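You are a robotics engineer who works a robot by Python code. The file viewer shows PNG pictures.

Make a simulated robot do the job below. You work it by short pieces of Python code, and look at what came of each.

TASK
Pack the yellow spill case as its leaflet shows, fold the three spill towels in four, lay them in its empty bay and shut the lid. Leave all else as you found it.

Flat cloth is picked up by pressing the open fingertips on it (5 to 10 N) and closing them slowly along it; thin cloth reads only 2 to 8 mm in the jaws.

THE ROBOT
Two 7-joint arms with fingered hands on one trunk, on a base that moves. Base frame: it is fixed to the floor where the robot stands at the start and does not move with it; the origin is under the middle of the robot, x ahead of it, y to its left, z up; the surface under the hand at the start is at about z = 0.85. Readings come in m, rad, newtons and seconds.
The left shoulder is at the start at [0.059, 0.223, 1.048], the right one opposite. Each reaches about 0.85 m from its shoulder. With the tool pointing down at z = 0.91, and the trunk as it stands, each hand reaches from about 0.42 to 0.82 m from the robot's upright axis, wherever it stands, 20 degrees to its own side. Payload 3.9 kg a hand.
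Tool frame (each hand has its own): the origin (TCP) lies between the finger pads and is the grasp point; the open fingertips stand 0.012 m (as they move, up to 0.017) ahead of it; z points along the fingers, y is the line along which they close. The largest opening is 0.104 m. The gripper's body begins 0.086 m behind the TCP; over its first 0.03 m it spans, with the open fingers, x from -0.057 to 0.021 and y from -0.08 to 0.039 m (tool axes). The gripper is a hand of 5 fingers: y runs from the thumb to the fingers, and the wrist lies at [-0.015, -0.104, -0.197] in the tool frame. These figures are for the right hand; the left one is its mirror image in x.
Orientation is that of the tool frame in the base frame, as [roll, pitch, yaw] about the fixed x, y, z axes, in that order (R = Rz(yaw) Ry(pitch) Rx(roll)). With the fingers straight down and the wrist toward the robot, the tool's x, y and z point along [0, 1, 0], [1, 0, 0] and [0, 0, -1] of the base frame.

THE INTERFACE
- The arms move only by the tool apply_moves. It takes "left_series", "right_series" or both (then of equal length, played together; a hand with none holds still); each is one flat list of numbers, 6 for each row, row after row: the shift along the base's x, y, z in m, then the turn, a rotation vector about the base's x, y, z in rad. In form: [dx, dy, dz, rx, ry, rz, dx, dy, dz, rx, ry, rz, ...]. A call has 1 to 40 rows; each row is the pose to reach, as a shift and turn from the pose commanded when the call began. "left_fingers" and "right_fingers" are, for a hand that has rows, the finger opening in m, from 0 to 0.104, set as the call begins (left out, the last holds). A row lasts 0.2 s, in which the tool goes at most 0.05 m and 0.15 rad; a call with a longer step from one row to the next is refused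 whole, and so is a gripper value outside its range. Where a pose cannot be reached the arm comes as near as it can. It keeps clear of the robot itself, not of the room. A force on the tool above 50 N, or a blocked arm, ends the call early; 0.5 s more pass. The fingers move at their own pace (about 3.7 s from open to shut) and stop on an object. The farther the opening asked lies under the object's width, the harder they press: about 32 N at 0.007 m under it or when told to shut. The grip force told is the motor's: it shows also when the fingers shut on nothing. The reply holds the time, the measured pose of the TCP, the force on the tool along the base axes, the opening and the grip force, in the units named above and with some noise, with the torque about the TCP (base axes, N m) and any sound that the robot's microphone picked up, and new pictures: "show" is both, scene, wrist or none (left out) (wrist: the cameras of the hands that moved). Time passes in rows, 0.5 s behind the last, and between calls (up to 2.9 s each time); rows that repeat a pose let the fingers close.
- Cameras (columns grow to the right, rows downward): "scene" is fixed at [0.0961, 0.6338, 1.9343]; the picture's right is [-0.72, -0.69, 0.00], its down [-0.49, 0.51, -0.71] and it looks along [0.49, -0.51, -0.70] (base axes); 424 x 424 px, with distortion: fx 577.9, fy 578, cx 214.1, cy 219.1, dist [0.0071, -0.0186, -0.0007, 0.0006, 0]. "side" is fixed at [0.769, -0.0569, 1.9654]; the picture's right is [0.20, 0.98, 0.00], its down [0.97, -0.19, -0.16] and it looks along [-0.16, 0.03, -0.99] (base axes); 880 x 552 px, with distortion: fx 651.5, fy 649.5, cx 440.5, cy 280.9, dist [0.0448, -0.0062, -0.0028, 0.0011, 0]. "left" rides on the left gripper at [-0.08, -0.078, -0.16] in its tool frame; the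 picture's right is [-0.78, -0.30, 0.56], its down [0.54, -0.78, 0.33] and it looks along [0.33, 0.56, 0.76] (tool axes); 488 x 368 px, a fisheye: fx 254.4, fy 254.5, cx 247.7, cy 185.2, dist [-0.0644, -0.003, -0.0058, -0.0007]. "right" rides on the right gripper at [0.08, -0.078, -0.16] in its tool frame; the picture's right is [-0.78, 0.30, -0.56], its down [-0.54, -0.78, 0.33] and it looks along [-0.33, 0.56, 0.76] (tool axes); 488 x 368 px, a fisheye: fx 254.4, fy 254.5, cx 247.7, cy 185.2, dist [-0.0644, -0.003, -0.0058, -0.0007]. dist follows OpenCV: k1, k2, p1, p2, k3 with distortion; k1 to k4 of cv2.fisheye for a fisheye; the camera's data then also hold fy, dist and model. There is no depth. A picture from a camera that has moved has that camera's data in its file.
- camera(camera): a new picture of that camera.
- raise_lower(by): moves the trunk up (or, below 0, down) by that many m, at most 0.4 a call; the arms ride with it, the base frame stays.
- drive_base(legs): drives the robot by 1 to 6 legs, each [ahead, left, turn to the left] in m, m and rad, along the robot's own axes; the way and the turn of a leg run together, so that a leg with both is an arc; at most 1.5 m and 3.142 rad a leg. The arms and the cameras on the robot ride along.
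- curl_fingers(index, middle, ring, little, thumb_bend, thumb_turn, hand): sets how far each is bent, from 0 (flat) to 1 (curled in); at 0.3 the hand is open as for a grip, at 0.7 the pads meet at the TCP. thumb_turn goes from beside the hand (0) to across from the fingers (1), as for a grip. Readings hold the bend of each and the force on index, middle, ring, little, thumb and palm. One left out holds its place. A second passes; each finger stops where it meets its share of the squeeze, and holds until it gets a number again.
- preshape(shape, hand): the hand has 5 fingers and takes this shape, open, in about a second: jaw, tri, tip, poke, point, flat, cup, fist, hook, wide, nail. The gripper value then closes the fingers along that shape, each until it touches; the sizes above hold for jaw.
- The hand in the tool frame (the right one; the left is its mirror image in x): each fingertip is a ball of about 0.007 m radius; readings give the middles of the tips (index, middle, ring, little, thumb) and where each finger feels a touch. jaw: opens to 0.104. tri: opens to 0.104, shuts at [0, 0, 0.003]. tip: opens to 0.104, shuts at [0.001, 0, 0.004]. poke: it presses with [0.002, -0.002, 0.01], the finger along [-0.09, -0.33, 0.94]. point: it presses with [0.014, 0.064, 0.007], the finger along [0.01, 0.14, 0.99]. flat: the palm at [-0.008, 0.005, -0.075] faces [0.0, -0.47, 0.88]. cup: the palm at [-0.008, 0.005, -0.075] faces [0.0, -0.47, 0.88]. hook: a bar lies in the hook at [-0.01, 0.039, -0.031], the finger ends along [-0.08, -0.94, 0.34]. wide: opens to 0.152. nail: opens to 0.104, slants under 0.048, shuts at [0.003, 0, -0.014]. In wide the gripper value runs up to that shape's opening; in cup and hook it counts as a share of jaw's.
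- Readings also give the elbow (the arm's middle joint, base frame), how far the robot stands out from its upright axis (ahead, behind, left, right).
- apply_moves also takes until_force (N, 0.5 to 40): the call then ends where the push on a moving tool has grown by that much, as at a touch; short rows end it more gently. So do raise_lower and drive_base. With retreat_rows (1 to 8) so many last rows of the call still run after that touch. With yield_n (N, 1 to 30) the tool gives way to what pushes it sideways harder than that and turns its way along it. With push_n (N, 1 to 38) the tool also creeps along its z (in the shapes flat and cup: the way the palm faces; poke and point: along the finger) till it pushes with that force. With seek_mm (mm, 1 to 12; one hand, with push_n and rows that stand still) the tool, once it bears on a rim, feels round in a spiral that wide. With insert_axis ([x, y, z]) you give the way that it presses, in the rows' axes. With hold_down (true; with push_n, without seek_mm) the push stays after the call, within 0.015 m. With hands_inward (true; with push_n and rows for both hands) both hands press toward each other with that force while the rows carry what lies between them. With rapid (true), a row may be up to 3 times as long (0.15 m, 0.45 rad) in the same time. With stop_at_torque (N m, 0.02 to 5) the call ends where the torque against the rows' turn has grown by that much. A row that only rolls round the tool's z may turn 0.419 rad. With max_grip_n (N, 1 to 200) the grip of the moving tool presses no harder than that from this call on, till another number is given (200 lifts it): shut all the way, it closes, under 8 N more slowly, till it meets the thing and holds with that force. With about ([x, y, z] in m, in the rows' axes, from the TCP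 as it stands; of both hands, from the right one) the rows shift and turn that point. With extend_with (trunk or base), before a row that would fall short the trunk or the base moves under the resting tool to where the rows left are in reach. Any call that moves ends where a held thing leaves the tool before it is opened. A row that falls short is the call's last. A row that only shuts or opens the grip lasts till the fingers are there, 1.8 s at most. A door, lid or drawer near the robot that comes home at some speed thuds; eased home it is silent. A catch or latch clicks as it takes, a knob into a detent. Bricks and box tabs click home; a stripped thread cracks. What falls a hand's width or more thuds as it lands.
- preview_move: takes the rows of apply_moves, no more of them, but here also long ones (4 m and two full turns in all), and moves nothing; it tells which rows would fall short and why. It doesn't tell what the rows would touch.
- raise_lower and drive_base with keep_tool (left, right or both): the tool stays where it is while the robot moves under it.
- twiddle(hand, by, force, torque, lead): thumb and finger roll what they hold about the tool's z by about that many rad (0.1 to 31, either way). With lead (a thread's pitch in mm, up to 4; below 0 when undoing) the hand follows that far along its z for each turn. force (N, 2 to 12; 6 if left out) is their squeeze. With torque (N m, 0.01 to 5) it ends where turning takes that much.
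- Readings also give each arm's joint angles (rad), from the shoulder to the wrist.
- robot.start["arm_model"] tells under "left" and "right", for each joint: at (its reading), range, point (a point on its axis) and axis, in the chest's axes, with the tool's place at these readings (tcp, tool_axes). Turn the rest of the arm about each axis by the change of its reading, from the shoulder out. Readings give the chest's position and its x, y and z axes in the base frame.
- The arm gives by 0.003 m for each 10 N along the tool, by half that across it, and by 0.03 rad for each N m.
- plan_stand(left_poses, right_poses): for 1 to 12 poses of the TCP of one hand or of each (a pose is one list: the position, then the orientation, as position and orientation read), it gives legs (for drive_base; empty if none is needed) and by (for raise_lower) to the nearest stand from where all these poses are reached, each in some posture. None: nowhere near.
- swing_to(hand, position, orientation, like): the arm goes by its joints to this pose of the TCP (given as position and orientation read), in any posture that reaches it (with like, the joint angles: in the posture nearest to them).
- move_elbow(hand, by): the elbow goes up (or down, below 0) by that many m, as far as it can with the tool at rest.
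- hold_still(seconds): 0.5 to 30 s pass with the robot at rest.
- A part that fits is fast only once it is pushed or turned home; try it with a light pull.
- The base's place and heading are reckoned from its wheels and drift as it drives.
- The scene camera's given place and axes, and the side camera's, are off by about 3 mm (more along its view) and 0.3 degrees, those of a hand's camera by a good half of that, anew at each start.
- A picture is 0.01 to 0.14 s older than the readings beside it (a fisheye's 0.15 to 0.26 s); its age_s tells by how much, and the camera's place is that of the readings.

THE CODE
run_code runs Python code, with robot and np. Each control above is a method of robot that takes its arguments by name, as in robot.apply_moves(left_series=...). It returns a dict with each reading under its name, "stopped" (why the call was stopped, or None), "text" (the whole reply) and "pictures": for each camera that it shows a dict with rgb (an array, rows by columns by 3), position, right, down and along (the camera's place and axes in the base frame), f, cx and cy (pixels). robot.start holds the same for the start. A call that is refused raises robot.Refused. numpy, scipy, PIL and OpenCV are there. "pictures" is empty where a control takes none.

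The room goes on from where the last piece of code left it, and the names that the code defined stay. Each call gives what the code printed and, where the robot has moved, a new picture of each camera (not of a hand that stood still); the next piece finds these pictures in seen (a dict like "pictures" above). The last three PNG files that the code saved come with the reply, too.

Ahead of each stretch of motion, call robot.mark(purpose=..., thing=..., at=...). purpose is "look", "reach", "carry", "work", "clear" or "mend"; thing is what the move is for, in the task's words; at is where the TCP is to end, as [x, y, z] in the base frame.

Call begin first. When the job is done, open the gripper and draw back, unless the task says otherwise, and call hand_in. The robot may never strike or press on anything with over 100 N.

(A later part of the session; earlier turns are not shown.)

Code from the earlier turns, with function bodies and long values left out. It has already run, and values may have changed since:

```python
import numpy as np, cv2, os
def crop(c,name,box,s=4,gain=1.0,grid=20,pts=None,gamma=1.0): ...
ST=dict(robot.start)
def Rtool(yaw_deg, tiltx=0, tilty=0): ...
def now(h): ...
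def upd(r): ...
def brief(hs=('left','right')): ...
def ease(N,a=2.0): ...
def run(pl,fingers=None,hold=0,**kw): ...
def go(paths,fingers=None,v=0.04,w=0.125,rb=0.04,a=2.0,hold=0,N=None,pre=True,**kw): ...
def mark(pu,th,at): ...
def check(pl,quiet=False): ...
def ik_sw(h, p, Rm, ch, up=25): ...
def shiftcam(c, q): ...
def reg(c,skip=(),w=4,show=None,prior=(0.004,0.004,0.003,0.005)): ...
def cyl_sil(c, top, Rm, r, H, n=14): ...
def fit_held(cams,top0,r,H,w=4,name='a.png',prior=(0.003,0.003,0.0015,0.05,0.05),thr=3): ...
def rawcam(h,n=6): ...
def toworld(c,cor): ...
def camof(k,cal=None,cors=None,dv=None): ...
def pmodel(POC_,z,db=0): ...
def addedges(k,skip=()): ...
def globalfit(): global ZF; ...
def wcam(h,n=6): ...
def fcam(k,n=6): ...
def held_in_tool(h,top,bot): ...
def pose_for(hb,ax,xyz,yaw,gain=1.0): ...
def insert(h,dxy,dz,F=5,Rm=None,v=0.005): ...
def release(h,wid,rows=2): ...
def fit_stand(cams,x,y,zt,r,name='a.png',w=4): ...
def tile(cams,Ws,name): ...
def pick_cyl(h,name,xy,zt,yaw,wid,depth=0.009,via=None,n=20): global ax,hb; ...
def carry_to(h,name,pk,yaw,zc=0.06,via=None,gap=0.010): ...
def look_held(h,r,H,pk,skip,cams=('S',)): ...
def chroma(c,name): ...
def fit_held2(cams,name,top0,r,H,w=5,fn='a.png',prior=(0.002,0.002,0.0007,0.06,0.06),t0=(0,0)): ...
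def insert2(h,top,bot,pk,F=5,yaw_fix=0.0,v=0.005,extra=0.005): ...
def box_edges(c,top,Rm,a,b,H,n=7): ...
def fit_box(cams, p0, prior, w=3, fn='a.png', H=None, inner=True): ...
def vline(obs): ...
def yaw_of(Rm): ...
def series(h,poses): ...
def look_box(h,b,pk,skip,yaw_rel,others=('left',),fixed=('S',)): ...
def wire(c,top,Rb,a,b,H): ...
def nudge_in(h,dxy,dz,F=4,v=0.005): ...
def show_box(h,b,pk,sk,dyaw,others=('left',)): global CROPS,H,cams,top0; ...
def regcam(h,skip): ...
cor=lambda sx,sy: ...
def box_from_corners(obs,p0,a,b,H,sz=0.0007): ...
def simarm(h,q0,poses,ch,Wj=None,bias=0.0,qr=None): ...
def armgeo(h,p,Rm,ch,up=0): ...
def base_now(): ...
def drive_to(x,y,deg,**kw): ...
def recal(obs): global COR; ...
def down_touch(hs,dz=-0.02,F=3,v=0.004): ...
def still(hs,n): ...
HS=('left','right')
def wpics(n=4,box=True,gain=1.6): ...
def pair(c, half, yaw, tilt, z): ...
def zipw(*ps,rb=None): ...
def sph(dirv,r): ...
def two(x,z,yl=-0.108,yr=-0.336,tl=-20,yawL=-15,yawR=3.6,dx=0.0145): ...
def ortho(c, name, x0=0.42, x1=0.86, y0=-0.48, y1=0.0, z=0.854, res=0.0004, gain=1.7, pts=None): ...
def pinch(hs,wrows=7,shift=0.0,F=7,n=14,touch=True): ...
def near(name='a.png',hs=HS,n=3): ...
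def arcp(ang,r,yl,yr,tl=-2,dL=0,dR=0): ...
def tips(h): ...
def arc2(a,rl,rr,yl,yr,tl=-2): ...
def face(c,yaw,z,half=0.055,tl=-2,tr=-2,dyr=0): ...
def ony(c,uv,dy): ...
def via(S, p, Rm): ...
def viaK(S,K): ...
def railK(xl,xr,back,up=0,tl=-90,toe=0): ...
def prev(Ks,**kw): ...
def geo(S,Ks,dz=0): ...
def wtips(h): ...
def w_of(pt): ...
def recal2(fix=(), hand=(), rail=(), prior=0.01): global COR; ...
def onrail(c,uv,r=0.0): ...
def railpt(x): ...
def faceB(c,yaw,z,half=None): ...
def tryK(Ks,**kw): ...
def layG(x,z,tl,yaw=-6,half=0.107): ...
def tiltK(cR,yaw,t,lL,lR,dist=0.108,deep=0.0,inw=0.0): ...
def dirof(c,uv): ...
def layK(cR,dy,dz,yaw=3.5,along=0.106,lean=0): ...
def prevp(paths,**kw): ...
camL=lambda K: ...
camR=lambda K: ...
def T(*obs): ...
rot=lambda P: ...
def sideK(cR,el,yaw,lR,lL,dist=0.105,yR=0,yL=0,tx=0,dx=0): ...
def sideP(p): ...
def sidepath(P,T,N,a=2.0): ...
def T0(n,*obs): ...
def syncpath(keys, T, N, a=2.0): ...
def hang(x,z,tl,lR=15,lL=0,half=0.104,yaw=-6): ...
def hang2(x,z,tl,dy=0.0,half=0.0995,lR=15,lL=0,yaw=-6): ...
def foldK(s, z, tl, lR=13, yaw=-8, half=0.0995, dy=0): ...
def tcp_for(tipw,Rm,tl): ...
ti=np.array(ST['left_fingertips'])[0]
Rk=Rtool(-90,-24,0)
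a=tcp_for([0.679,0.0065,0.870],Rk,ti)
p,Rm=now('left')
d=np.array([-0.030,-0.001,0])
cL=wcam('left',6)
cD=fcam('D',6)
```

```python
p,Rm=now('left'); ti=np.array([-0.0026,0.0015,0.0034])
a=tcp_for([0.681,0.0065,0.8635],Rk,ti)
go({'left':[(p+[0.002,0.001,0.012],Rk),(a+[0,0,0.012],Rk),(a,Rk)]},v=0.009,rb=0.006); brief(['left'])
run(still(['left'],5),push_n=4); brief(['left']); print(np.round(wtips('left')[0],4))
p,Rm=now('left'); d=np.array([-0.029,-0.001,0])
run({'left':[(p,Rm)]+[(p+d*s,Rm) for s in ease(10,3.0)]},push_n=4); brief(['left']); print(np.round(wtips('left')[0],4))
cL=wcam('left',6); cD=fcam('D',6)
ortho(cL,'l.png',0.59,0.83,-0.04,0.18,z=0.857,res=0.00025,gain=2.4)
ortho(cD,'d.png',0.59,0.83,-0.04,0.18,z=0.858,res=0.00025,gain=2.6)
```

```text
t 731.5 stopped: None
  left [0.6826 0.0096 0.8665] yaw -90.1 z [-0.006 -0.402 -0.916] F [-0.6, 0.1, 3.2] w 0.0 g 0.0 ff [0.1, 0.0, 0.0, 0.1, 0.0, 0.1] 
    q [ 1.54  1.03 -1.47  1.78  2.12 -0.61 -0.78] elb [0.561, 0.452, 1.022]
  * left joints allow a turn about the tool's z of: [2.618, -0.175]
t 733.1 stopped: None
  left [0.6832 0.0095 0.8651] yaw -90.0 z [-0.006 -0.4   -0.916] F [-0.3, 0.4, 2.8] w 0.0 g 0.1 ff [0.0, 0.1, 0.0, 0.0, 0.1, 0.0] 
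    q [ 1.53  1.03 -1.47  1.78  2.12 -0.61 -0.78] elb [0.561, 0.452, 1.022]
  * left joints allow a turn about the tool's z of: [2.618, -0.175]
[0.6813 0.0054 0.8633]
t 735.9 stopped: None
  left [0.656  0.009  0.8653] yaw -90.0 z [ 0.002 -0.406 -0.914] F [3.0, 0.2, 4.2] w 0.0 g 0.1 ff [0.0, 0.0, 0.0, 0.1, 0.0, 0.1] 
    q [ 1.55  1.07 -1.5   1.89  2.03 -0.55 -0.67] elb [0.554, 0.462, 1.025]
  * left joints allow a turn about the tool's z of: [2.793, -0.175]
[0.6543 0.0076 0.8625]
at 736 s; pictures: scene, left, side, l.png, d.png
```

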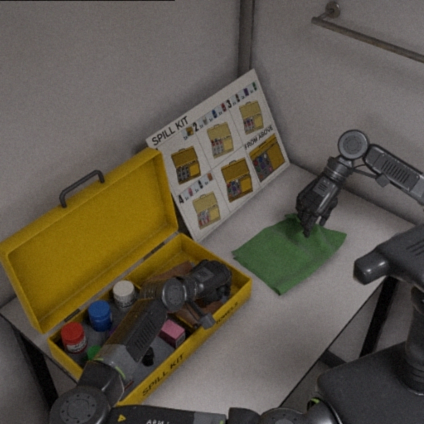

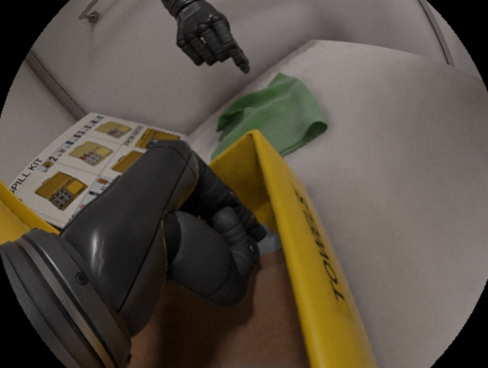

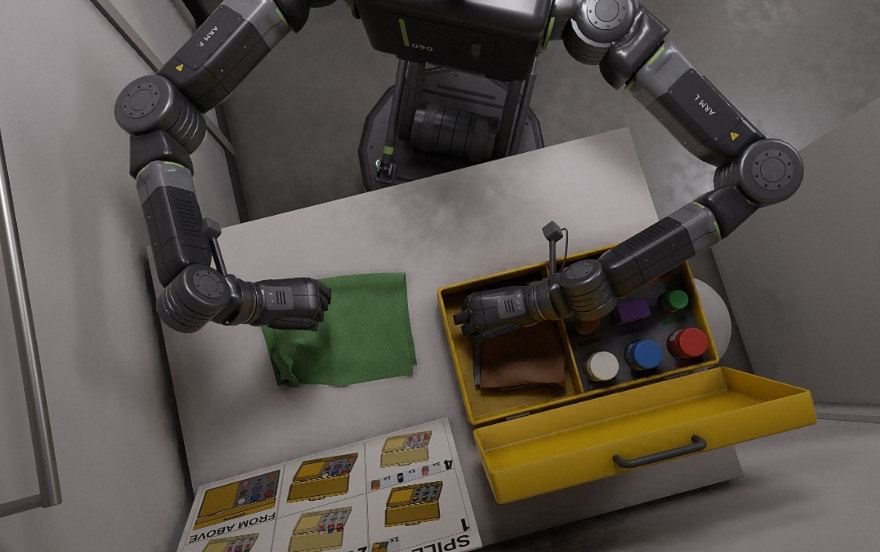

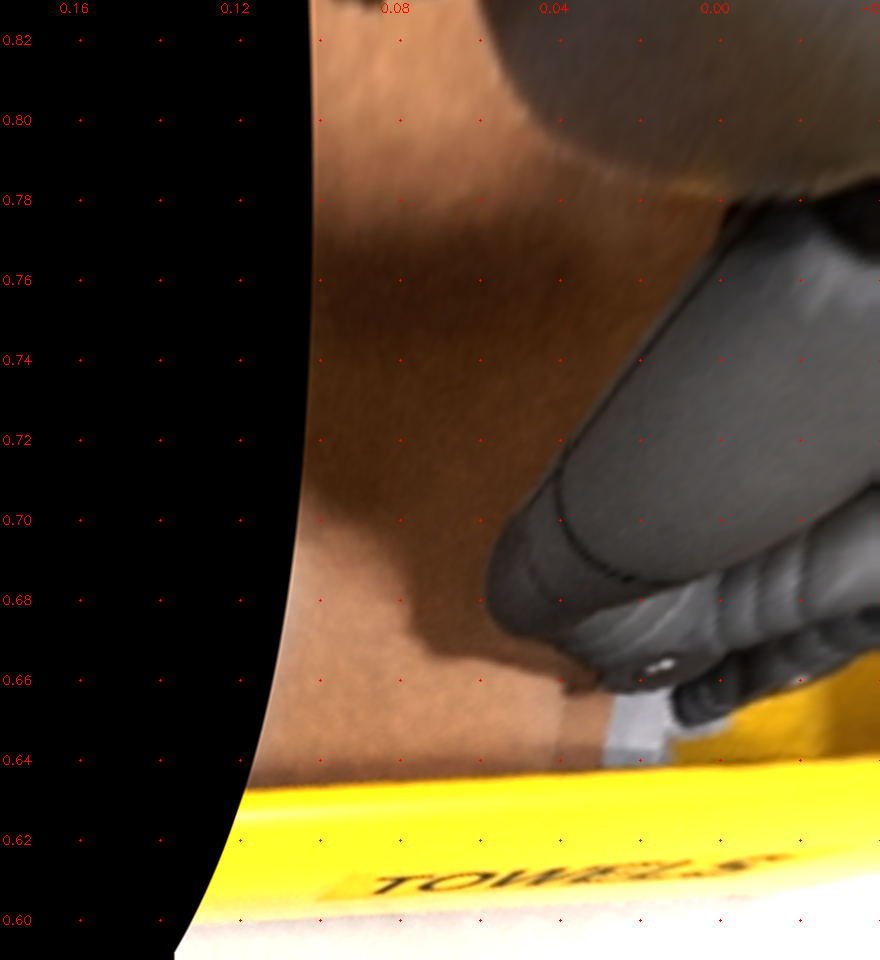

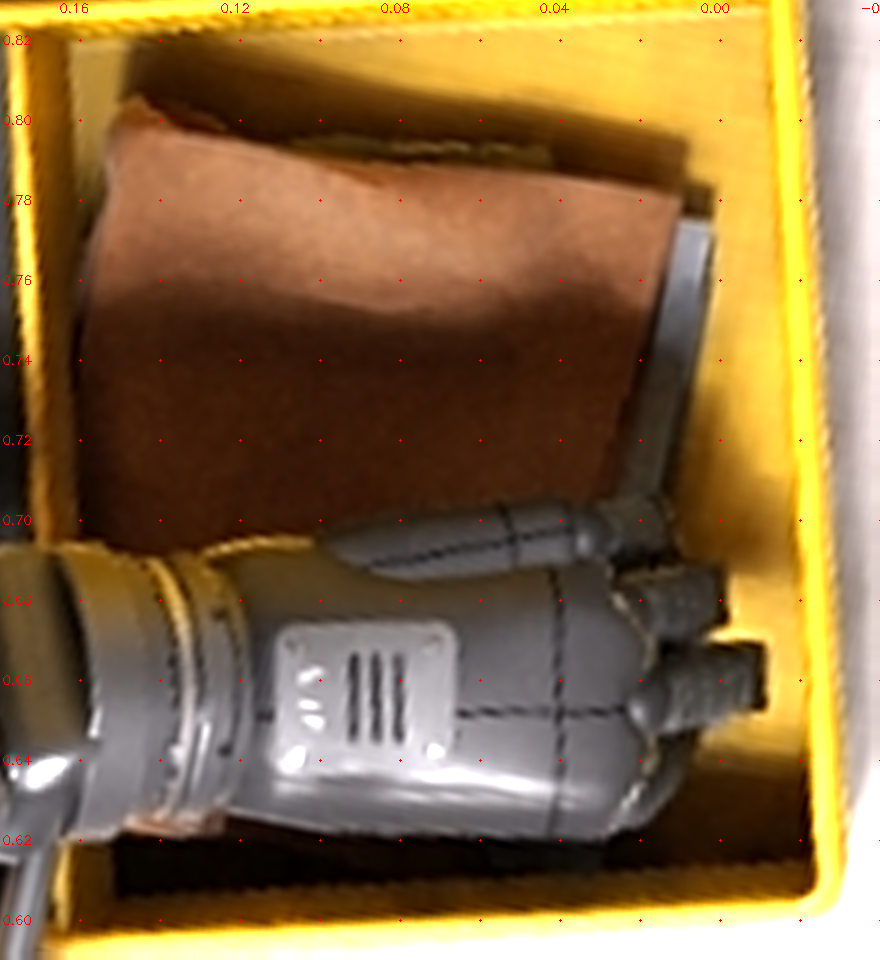

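```python
p,Rm=now('left'); d=np.array([-0.008,0.004,0])
run({'left':[(p+d*s,Rm) for s in ease(4,1.0)]},push_n=3.5); brief(['left'])
p,Rm=now('left')
preL=np.array([0.70,-0.09,0.975]); RpL=Rtool(-92,-4,0)
mark('clear','grey spill towel',preL)
path={'left':[(p+[0.003,0.003,0.03],Rm),(p+[0.02,0.0,0.09],Rtool(-90,-14,0)),(preL,RpL)]}
go(path,v=0.022,w=0.08,rb=0.02); brief(['left'])
cL=wcam('left',6); cD=fcam('D',8); cS=fcam('S',6); cR=wcam('right',6)
ortho(cD,'d.png',0.58,0.85,-0.06,0.19,z=0.86,res=0.00025,gain=2.6)
ortho(cS,'s.png',0.58,0.85,-0.06,0.19,z=0.86,res=0.00025,gain=2.6)
```

```text
t 737.1 stopped: None
  left [0.6477 0.0125 0.8652] yaw -90.0 z [ 0.003 -0.406 -0.914] F [2.5, -0.9, 3.8] w 0.0 g 0.0 ff [0.0, 0.0, 0.1, 0.1, 0.0, 0.1] 
    q [ 1.55  1.09 -1.5   1.93  2.01 -0.54 -0.65] elb [0.551, 0.468, 1.026]
  * left joints allow a turn about the tool's z of: [2.793, -0.175]
t 740.0 stopped: None
  left [ 0.6978 -0.091   0.9729] yaw -92.0 z [-0.005 -0.062 -0.998] F [-0.4, -0.2, -0.1] w 0.0 g 0.1 ff [0.0, 0.0, 0.0, 0.1, 0.0, 0.1] 
    q [ 1.92  0.55 -1.54  1.37  1.97 -1.07 -0.4 ] elb [0.605, 0.302, 1.113]
  * left joints allow a turn about the tool's z of: [1.222, -3.142]
at 740 s; pictures: scene, left, side, d.png, s.png
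```

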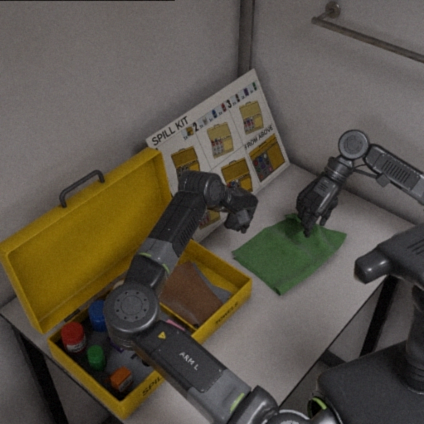

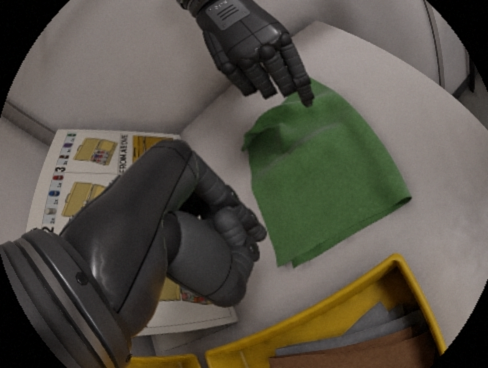

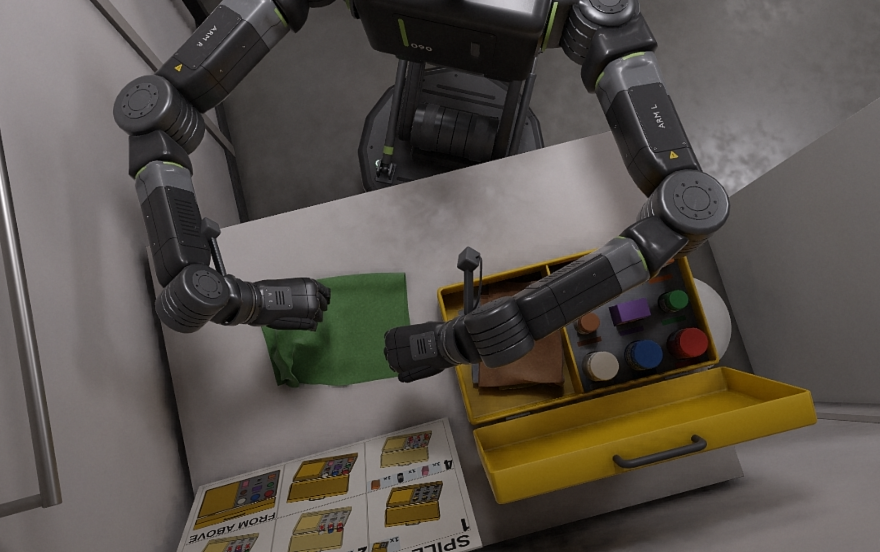

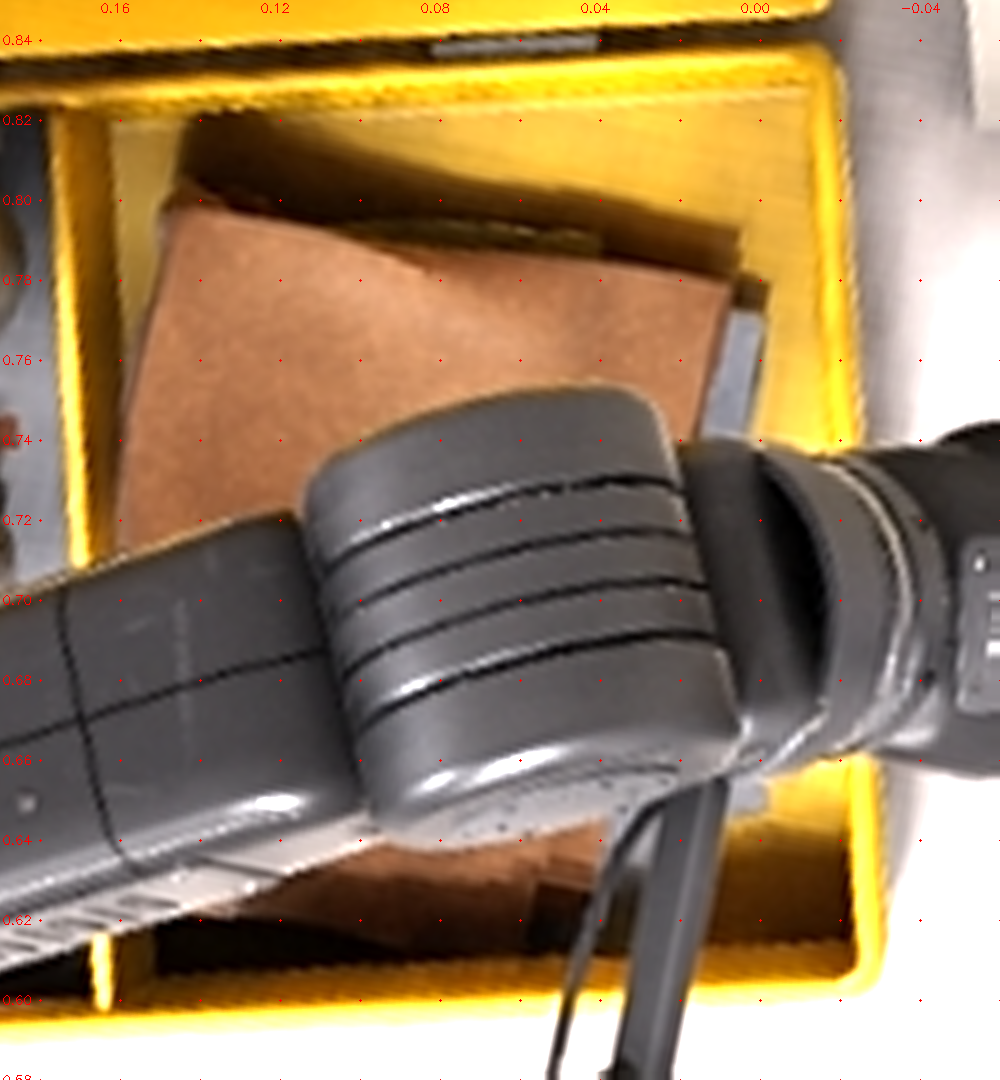

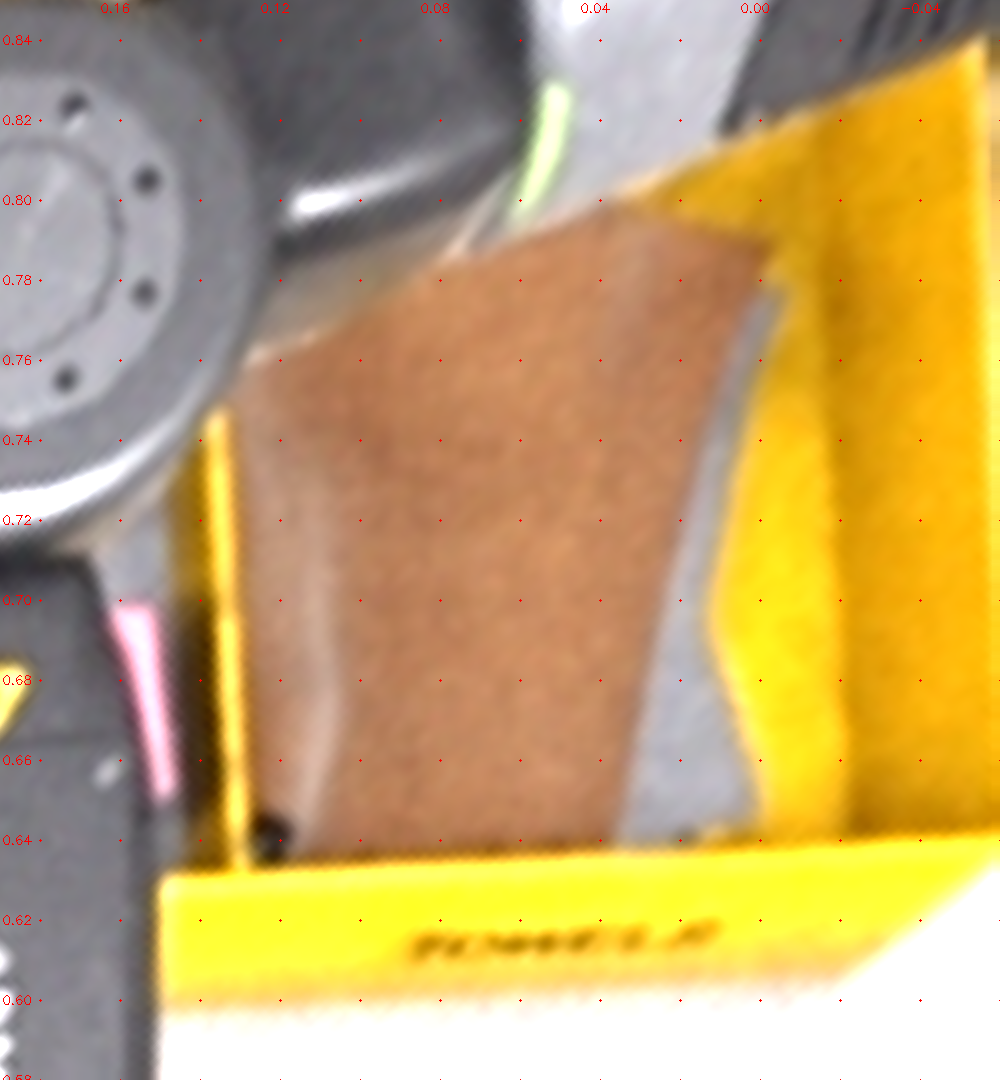

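```python
GLp=np.array([0.667,-0.2205]); GRp=np.array([0.563,-0.2135])
cG=(GLp+GRp)/2; hb=np.linalg.norm(GLp-GRp)/2; yb=np.degrees(np.arctan2(*(GLp-GRp)[::-1])); print(cG,hb,yb)
K1=face(cG,yb,0.915,hb); K2=face(cG,yb,0.88,hb)
mark('reach','green spill towel: midline for the second fold',K2['left'][0])
upd(robot.preshape(shape='jaw',hand='right')); upd(robot.preshape(shape='jaw',hand='left'))
Kmid={'left':(np.array([0.675,-0.185,0.945]),K1['left'][1]),'right':(np.array([0.567,-0.218,0.925]),K1['right'][1])}
pl=syncpath([Kmid,K1,K2],[0,6,9,12],14)
if check(pl):
    run(pl,{'left':0.05,'right':0.05}); brief(HS)
    for h in HS: print(np.round(wtips(h),4).tolist())
    cL=wcam('left',3); cR=wcam('right',3)
    ortho(cL,'l.png',0.50,0.78,-0.40,-0.04,z=0.856,res=0.0003)
    ortho(cR,'r.png',0.50,0.78,-0.40,-0.04,z=0.856,res=0.0003)
```

```text
[ 0.615 -0.217] 0.05211765535785359 -3.850638823910754
preview 14 rows: ['every row is in reach']
t 746.7 stopped: None
  left [ 0.6672 -0.2206  0.8799] yaw -93.8 z [-0.003 -0.039 -0.999] F [-0.5, -0.3, 0.0] w 0.0496 g 0.0 ff [0.0, 0.0, 0.0, 0.0, 0.0, 0.1] 
    q [ 1.79  0.17 -1.61  1.08  1.87 -0.93 -0.39] elb [0.594, 0.179, 1.073]
  right [ 0.5632 -0.2135  0.8799] yaw 86.2 z [ 0.006  0.029 -1.   ] F [0.1, -0.8, -0.3] w 0.0499 g 0.0 ff [0.0, 0.0, 0.2, 0.0, 0.1, 0.0] 
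    q [ 1.59  0.63 -1.26  1.41  2.03 -1.48 -1.14] elb [0.274, -0.4, 1.021]
  * left joints allow a turn about the tool's z of: [0.524, -1.745]
  * right joints allow a turn about the tool's z of: [3.665, -1.571]
[[0.6596, -0.253, 0.8767], [0.6765, -0.2529, 0.8778], [0.6917, -0.255, 0.8812], [0.7068, -0.2578, 0.8934], [0.6695, -0.1872, 0.8752]]
[[0.5594, -0.1813, 0.8771], [0.5761, -0.1822, 0.8772], [0.5938, -0.1824, 0.88], [0.6082, -0.1817, 0.8929], [0.5612, -0.2463, 0.8755]]
at 747 s; pictures: scene, right, left, side, l.png, r.png
```

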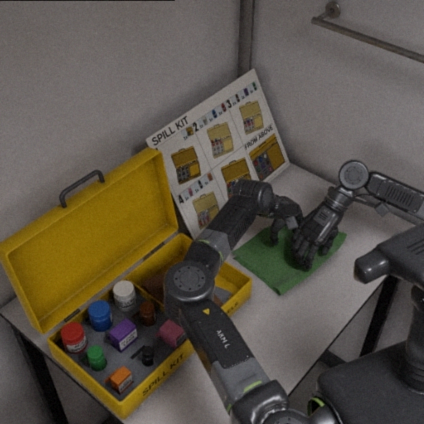

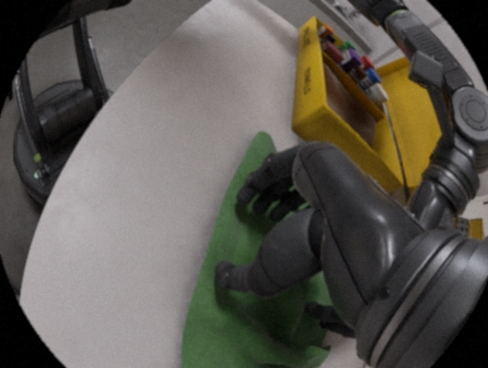

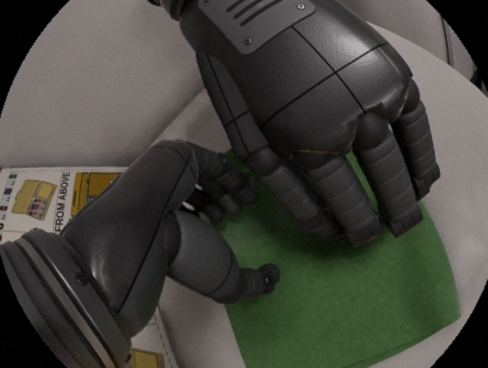

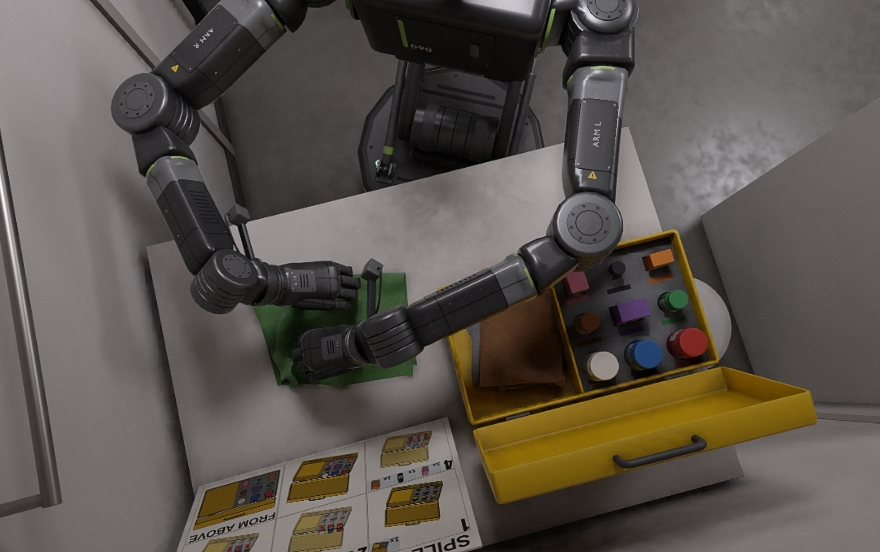

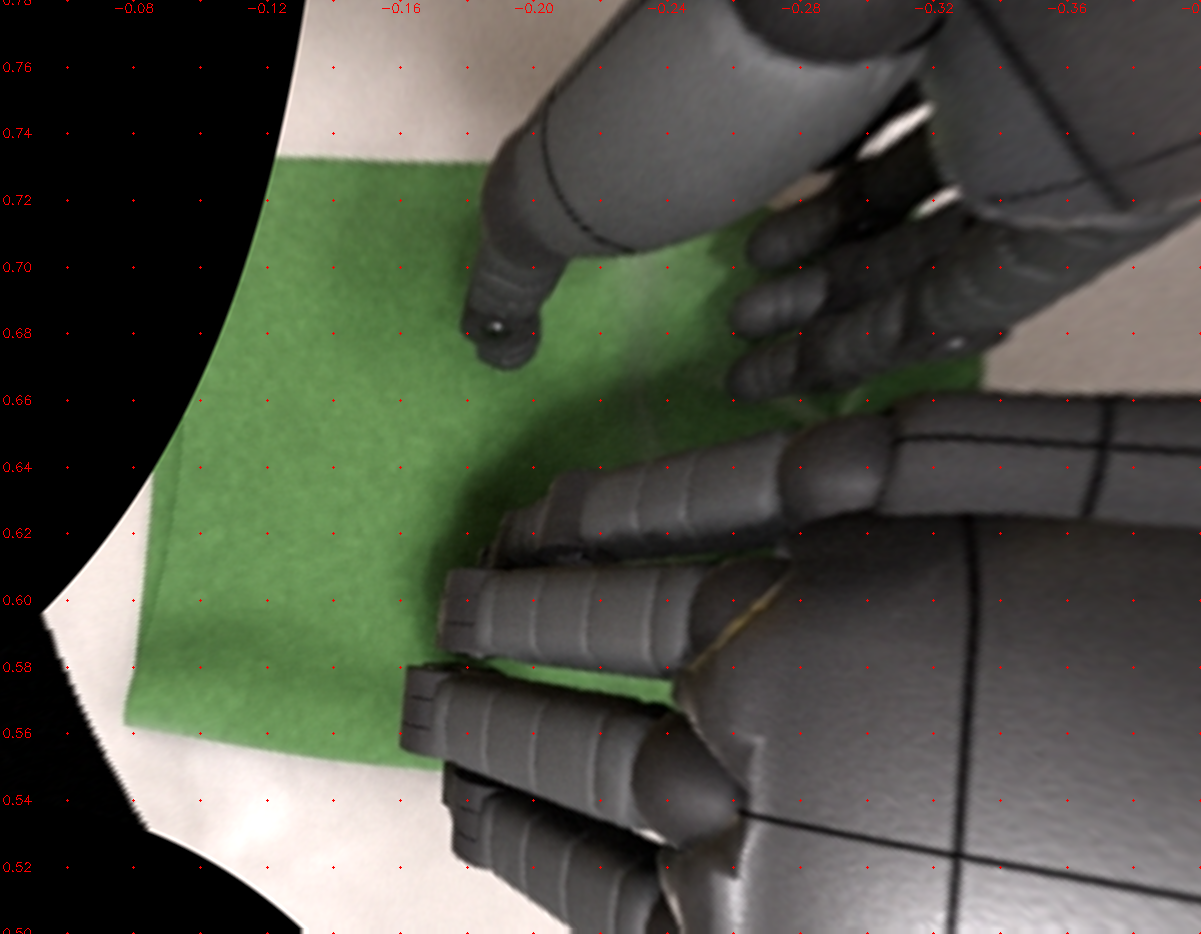

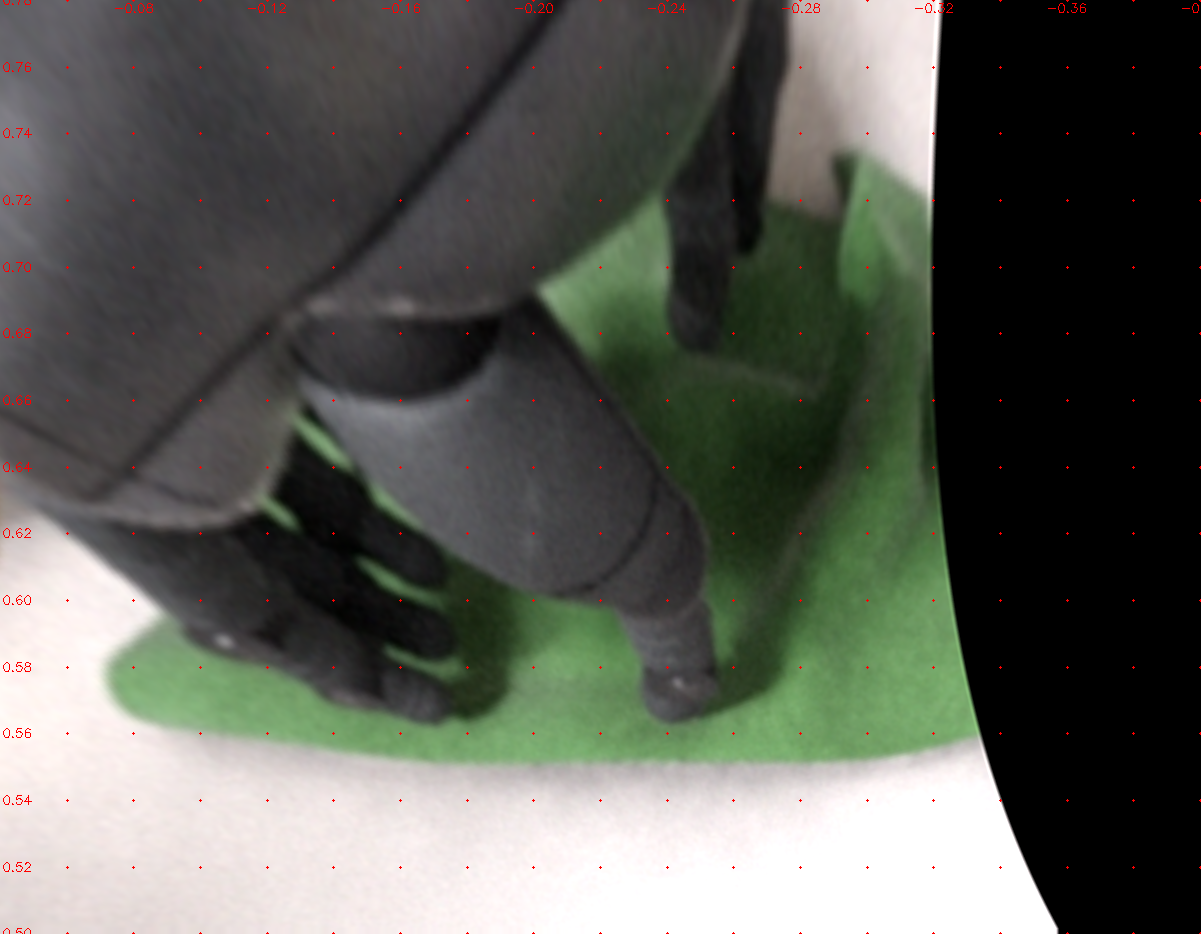

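```python
GLp=np.array([0.669,-0.2205]); GRp=np.array([0.5665,-0.2137])
cG=(GLp+GRp)/2; hb=np.linalg.norm(GLp-GRp)/2; yb=np.degrees(np.arctan2(*(GLp-GRp)[::-1]))
K=face(cG,yb,0.871,hb,tl=-0.8,tr=-0.8)
run(syncpath([K],[0,1],3,1.0))
pinch(HS,wrows=11,F=7,n=14)
RLb=now('left')[1]; RRb=now('right')[1]
pl_,pr_=now('left')[0],now('right')[0]; cG=((pl_+pr_)/2)[:2]; hb=np.linalg.norm((pl_-pr_)[:2])/2; yb=np.degrees(np.arctan2(*(pl_-pr_)[1::-1])); print(cG,hb,yb)
mark('work','green spill towel: second fold, lift by the midline',pl_+[0,0,0.15])
run(syncpath([faceB(cG,yb,0.915)],[0,1],7,2.0)); brief(HS)
for h in HS: print(np.array(ST[h+'_fingertips'])[[0,1,4]].ravel())
cL=wcam('left',2); cR=wcam('right',2); cS=fcam('S',2)
crop(cS,'s.png',(220,170,370,310),s=7,gain=1.8,grid=10)
```

```text
t 748.9 stopped: stopped in row 4 (right hand): the force on the tool changed by as much as was asked; the commanded pose now lies on the row's line, as far along as the tool got
  left [ 0.6688 -0.22    0.8634] yaw -93.8 z [-0.001 -0.014 -1.   ] F [-0.6, -0.3, 0.3] w 0.0496 g 0.1 ff [0.0, 0.1, 0.0, 0.0, 0.0, 0.0] 
    q [ 1.77  0.16 -1.61  1.06  1.86 -0.93 -0.4 ] elb [0.593, 0.174, 1.065]
  right [ 0.5661 -0.2133  0.8639] yaw 86.1 z [-0.002  0.023 -1.   ] F [0.2, -0.7, 0.9] w 0.0499 g 0.1 ff [0.0, 0.0, 0.1, 0.0, 0.0, 0.0] 
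    q [ 1.56  0.62 -1.27  1.4   2.01 -1.47 -1.15] elb [0.276, -0.397, 1.013]
  * left joints allow a turn about the tool's z of: [0.524, -1.745]
  * right joints allow a turn about the tool's z of: [3.665, -1.396]
  * stopped in row 4 (right hand): the force on the tool changed by as much as was asked; the commanded pose now lies on the row's line, as far along as the tool got
t 754.8 stopped: None
  left [ 0.6691 -0.2204  0.8631] yaw -93.8 z [ 0.001 -0.016 -1.   ] F [-1.6, 0.9, 6.9] w 0.0 g 14.6 ff [0.0, 0.1, 0.0, 0.0, 0.0, 0.0] 
    q [ 1.76  0.15 -1.6   1.05  1.85 -0.94 -0.41] elb [0.593, 0.173, 1.063]
  right [ 0.5671 -0.2126  0.8641] yaw 86.2 z [ 0.006  0.022 -1.   ] F [0.9, -1.3, 7.0] w 0.0 g 13.9 ff [0.0, 0.0, 0.0, 0.0, 0.0, 0.0] 
    q [ 1.56  0.61 -1.27  1.39  2.   -1.47 -1.16] elb [0.277, -0.396, 1.012]
  * left joints allow a turn about the tool's z of: [0.524, -1.745]
  * right joints allow a turn about the tool's z of: [3.665, -1.396]
[-0.0059  0.0035  0.0037  0.0116  0.0038  0.0039 -0.0004 -0.0124  0.0043]
[ 0.0053  0.0041  0.0034 -0.0111  0.0029  0.004  -0.0017 -0.0127  0.004 ]
[ 0.6181 -0.2165] 0.051148338193923726 -4.3899862493534885
t 756.6 stopped: None
  left [ 0.6682 -0.2209  0.9109] yaw -93.8 z [ 0.001 -0.014 -1.   ] F [-0.6, -0.4, -0.2] w 0.0 g 14.2 ff [0.0, 0.0, 0.1, 0.0, 0.0, 0.0] 
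    q [ 1.83  0.15 -1.56  1.04  1.86 -1.02 -0.38] elb [0.591, 0.172, 1.086]
  right [ 0.5679 -0.2132  0.912 ] yaw 86.2 z [ 0.001  0.021 -1.   ] F [0.3, -0.6, -0.5] w 0.0 g 14.1 ff [0.0, 0.1, 0.0, 0.0, 0.1, 0.0] 
    q [ 1.63  0.6  -1.22  1.38  2.03 -1.55 -1.1 ] elb [0.283, -0.395, 1.033]
  * left joints allow a turn about the tool's z of: [0.524, -1.745]
  * right joints allow a turn about the tool's z of: [3.491, -1.396]
[-0.0059  0.0035  0.0037  0.0116  0.0038  0.0039  0.0002 -0.012   0.0025]
[ 0.0044  0.0039  0.0047 -0.0111  0.0029  0.004  -0.0011 -0.0122  0.0043]
at 757 s; pictures: scene, right, left, side, s.png
```

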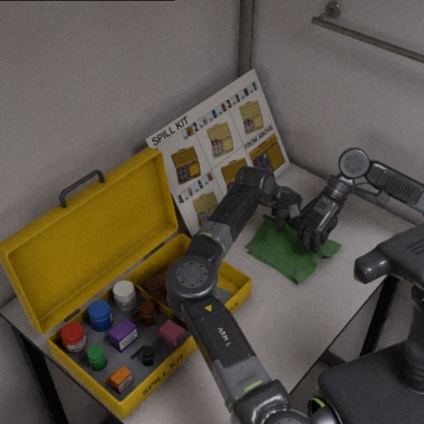

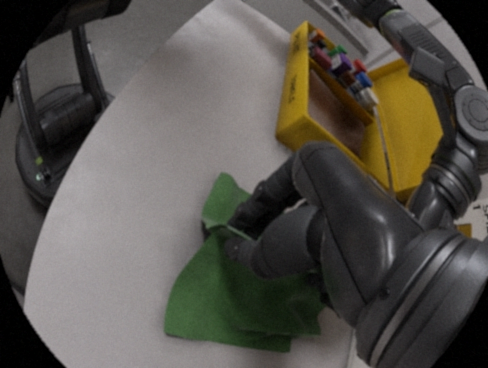

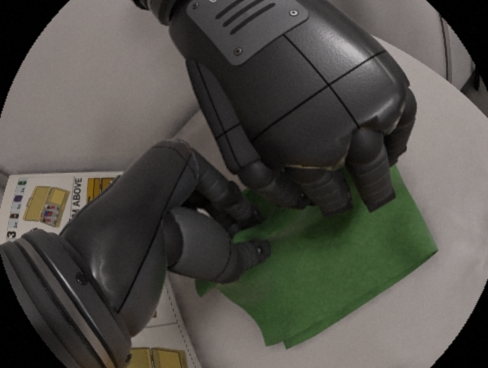

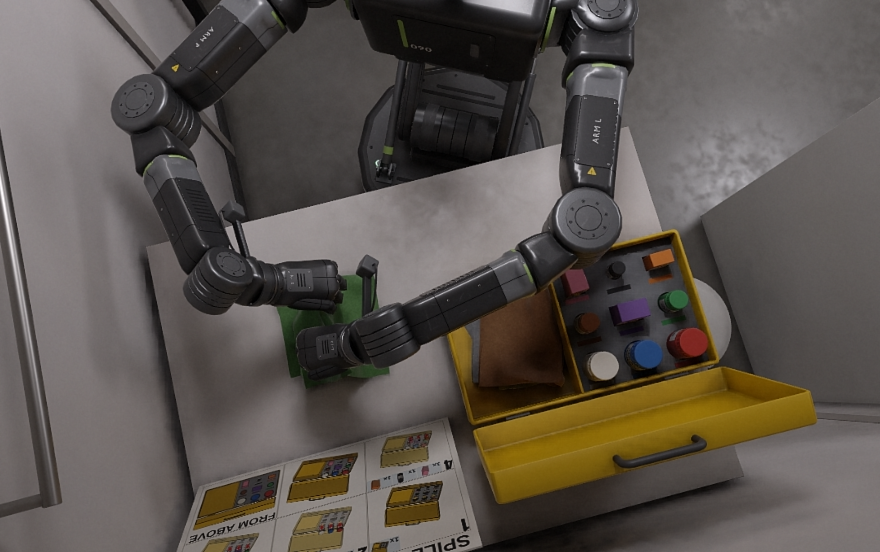

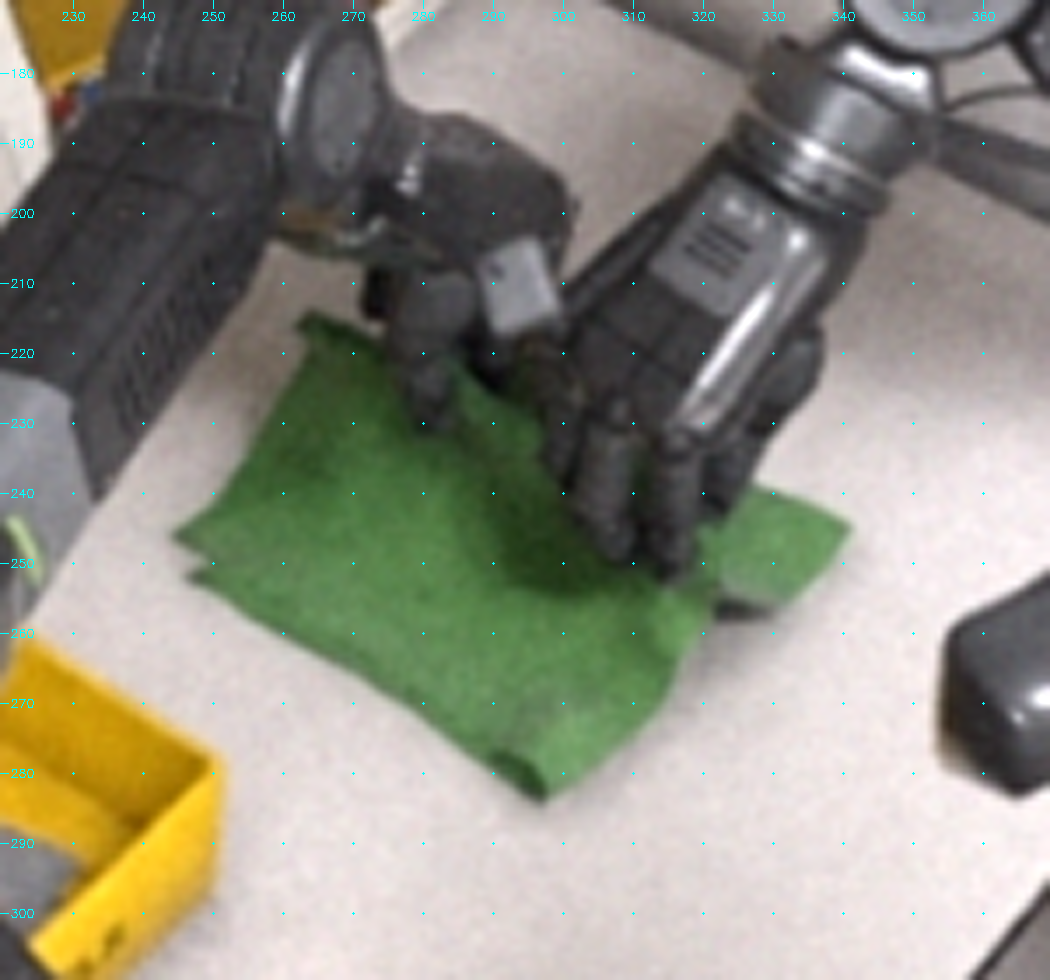

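```python
cL=wcam('left',3); cR=wcam('right',3); cD=fcam('D',3)
ortho(cL,'l.png',0.50,0.78,-0.36,-0.08,z=0.855,res=0.0003)
ortho(cR,'r.png',0.50,0.78,-0.36,-0.08,z=0.855,res=0.0003)
ortho(cD,'d.png',0.50,0.78,-0.36,-0.08,z=0.855,res=0.0003)
```

```text
at 757 s; pictures: l.png, r.png, d.png
```

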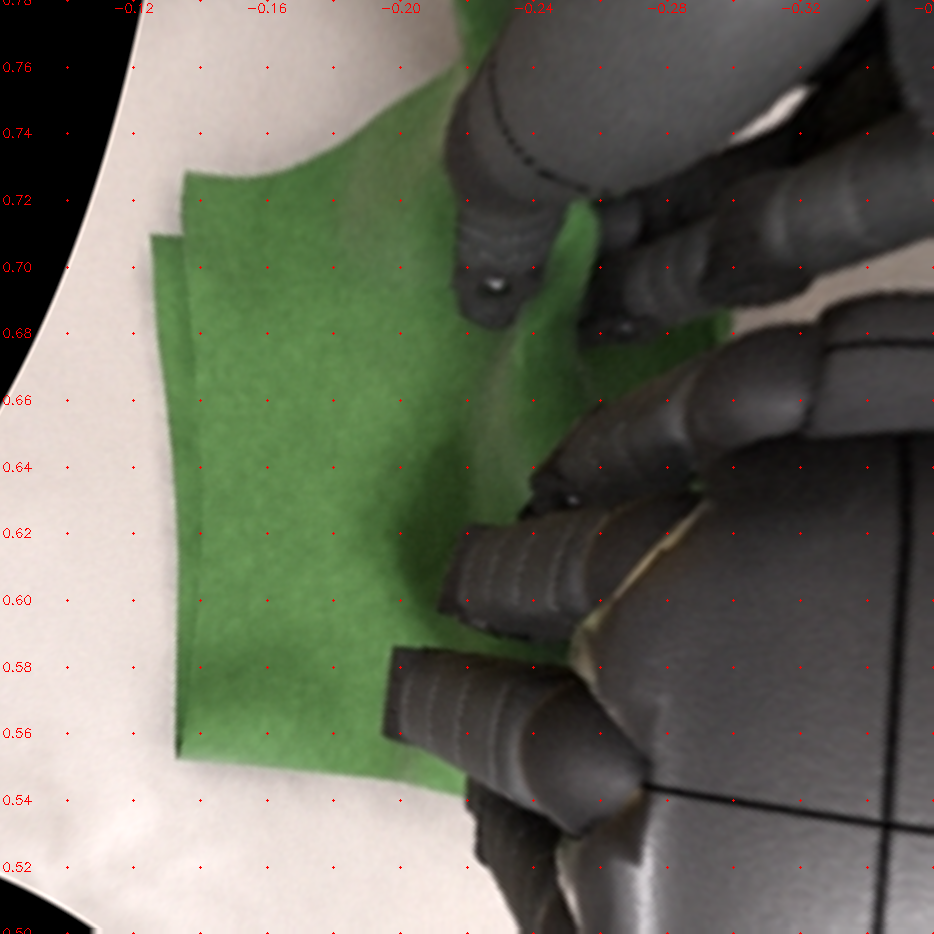

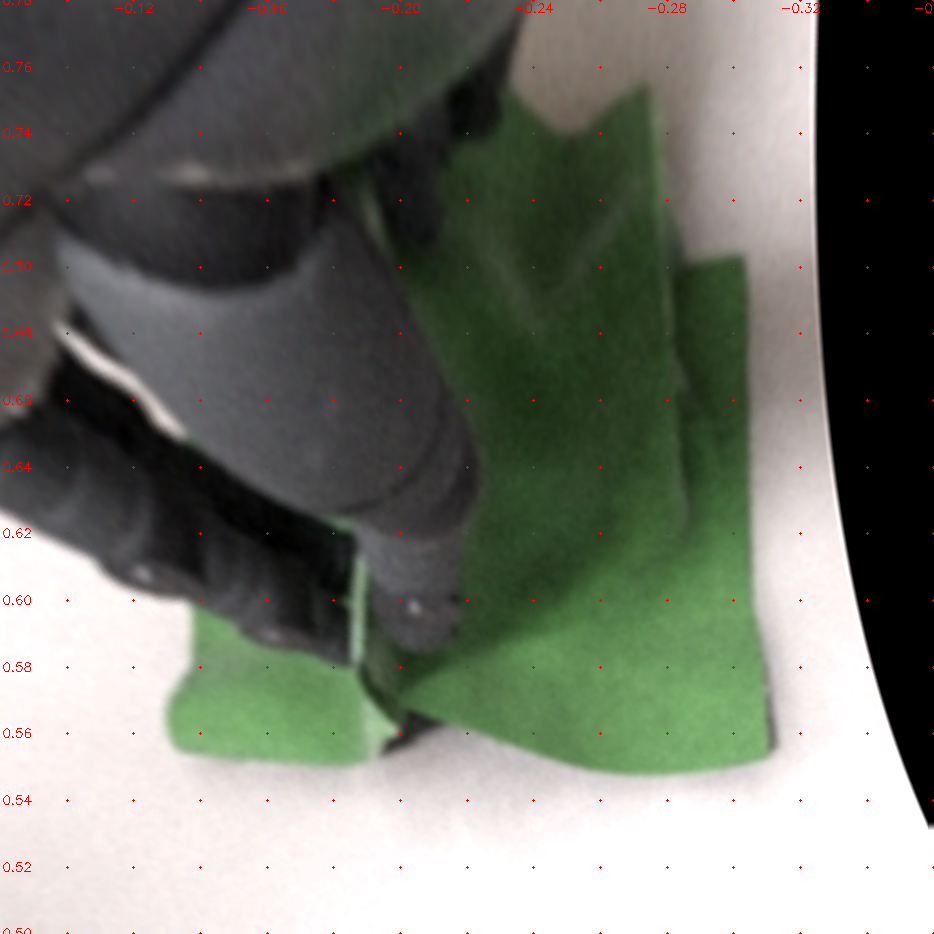

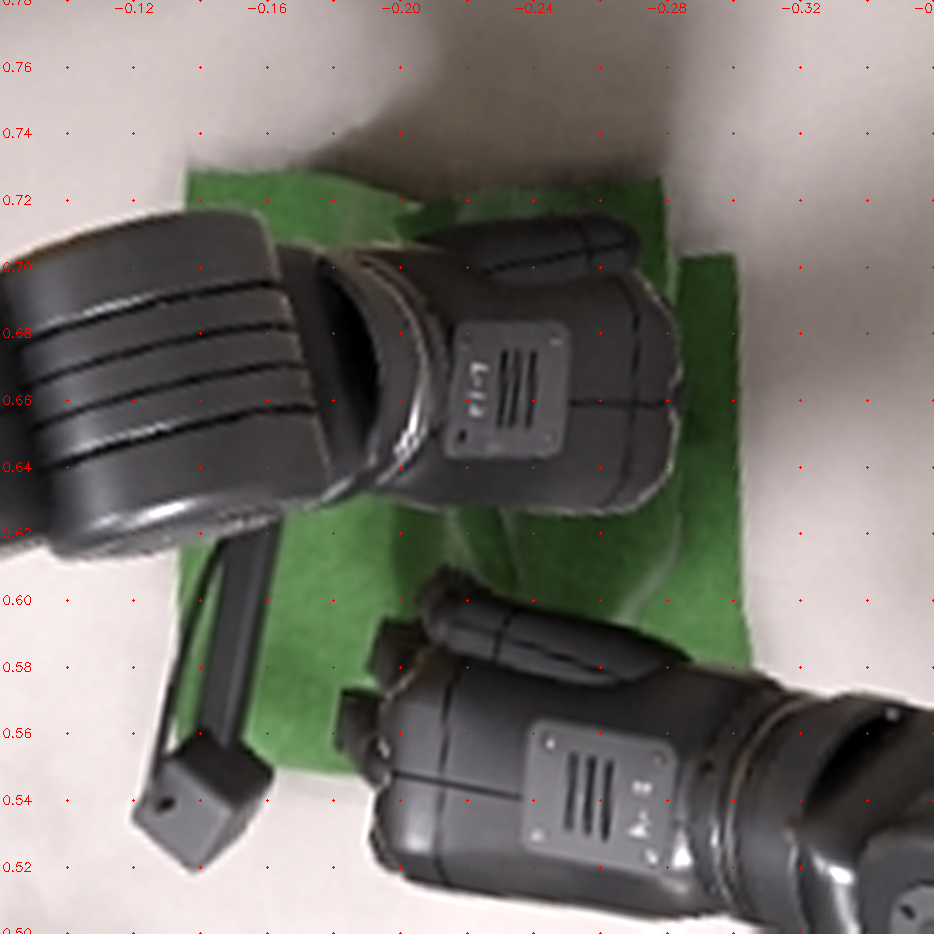

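```python
keys=[faceB(cG,yb,0.975),faceB((0.64,-0.195),-2,1.005),faceB((0.688,-0.125),3.5,1.0)]
pl=syncpath(keys,[0,6,10,17],19)
if check(pl):
    mark('carry','green spill towel, folded in four, to the bay',keys[-1]['left'][0])
    run(pl); brief(HS)
    for h in HS: print(np.array(ST[h+'_fingertips'])[[0,1,4]].ravel())
    cL=wcam('left',2); cR=wcam('right',2); cS=fcam('S',2)
    crop(cS,'s.png',(190,150,340,300),s=7,gain=1.8,grid=10)
    crop(cR,'r.png',(130,170,350,368),s=5,gain=1.8,grid=20,gamma=0.8)
    crop(cL,'l.png',(150,170,400,368),s=5,gain=1.8,grid=20,gamma=0.8)
```

```text
preview 19 rows: ['every row is in reach']
t 762.0 stopped: None
  left [ 0.738  -0.1212  0.9991] yaw -86.3 z [ 0.005 -0.01  -1.   ] F [-0.9, -0.4, -0.2] w 0.0 g 14.4 ff [0.0, 0.0, 0.0, 0.1, 0.0, 0.2] 
    q [ 1.96  0.36 -1.51  1.06  1.92 -1.18 -0.39] elb [0.601, 0.244, 1.127]
  right [ 0.6374 -0.1279  0.9993] yaw 94.0 z [ 0.001  0.016 -1.   ] F [0.2, -0.7, -0.5] w 0.0 g 14.2 ff [0.0, 0.0, 0.0, 0.0, 0.0, 0.0] 
    q [ 1.84  0.19 -1.22  0.92  2.07 -1.71 -1.17] elb [0.373, -0.299, 1.095]
  * left joints allow a turn about the tool's z of: [0.524, -1.745]
  * right joints allow a turn about the tool's z of: [3.665, -0.349]
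[-0.0059  0.0035  0.0037  0.0116  0.0038  0.0039 -0.0003 -0.0112  0.0023]
[ 0.0056  0.0052  0.0048 -0.0111  0.0029  0.004  -0.0011 -0.0122  0.0043]
at 762 s; pictures: scene, right, left, side, s.png, r.png, l.png
```

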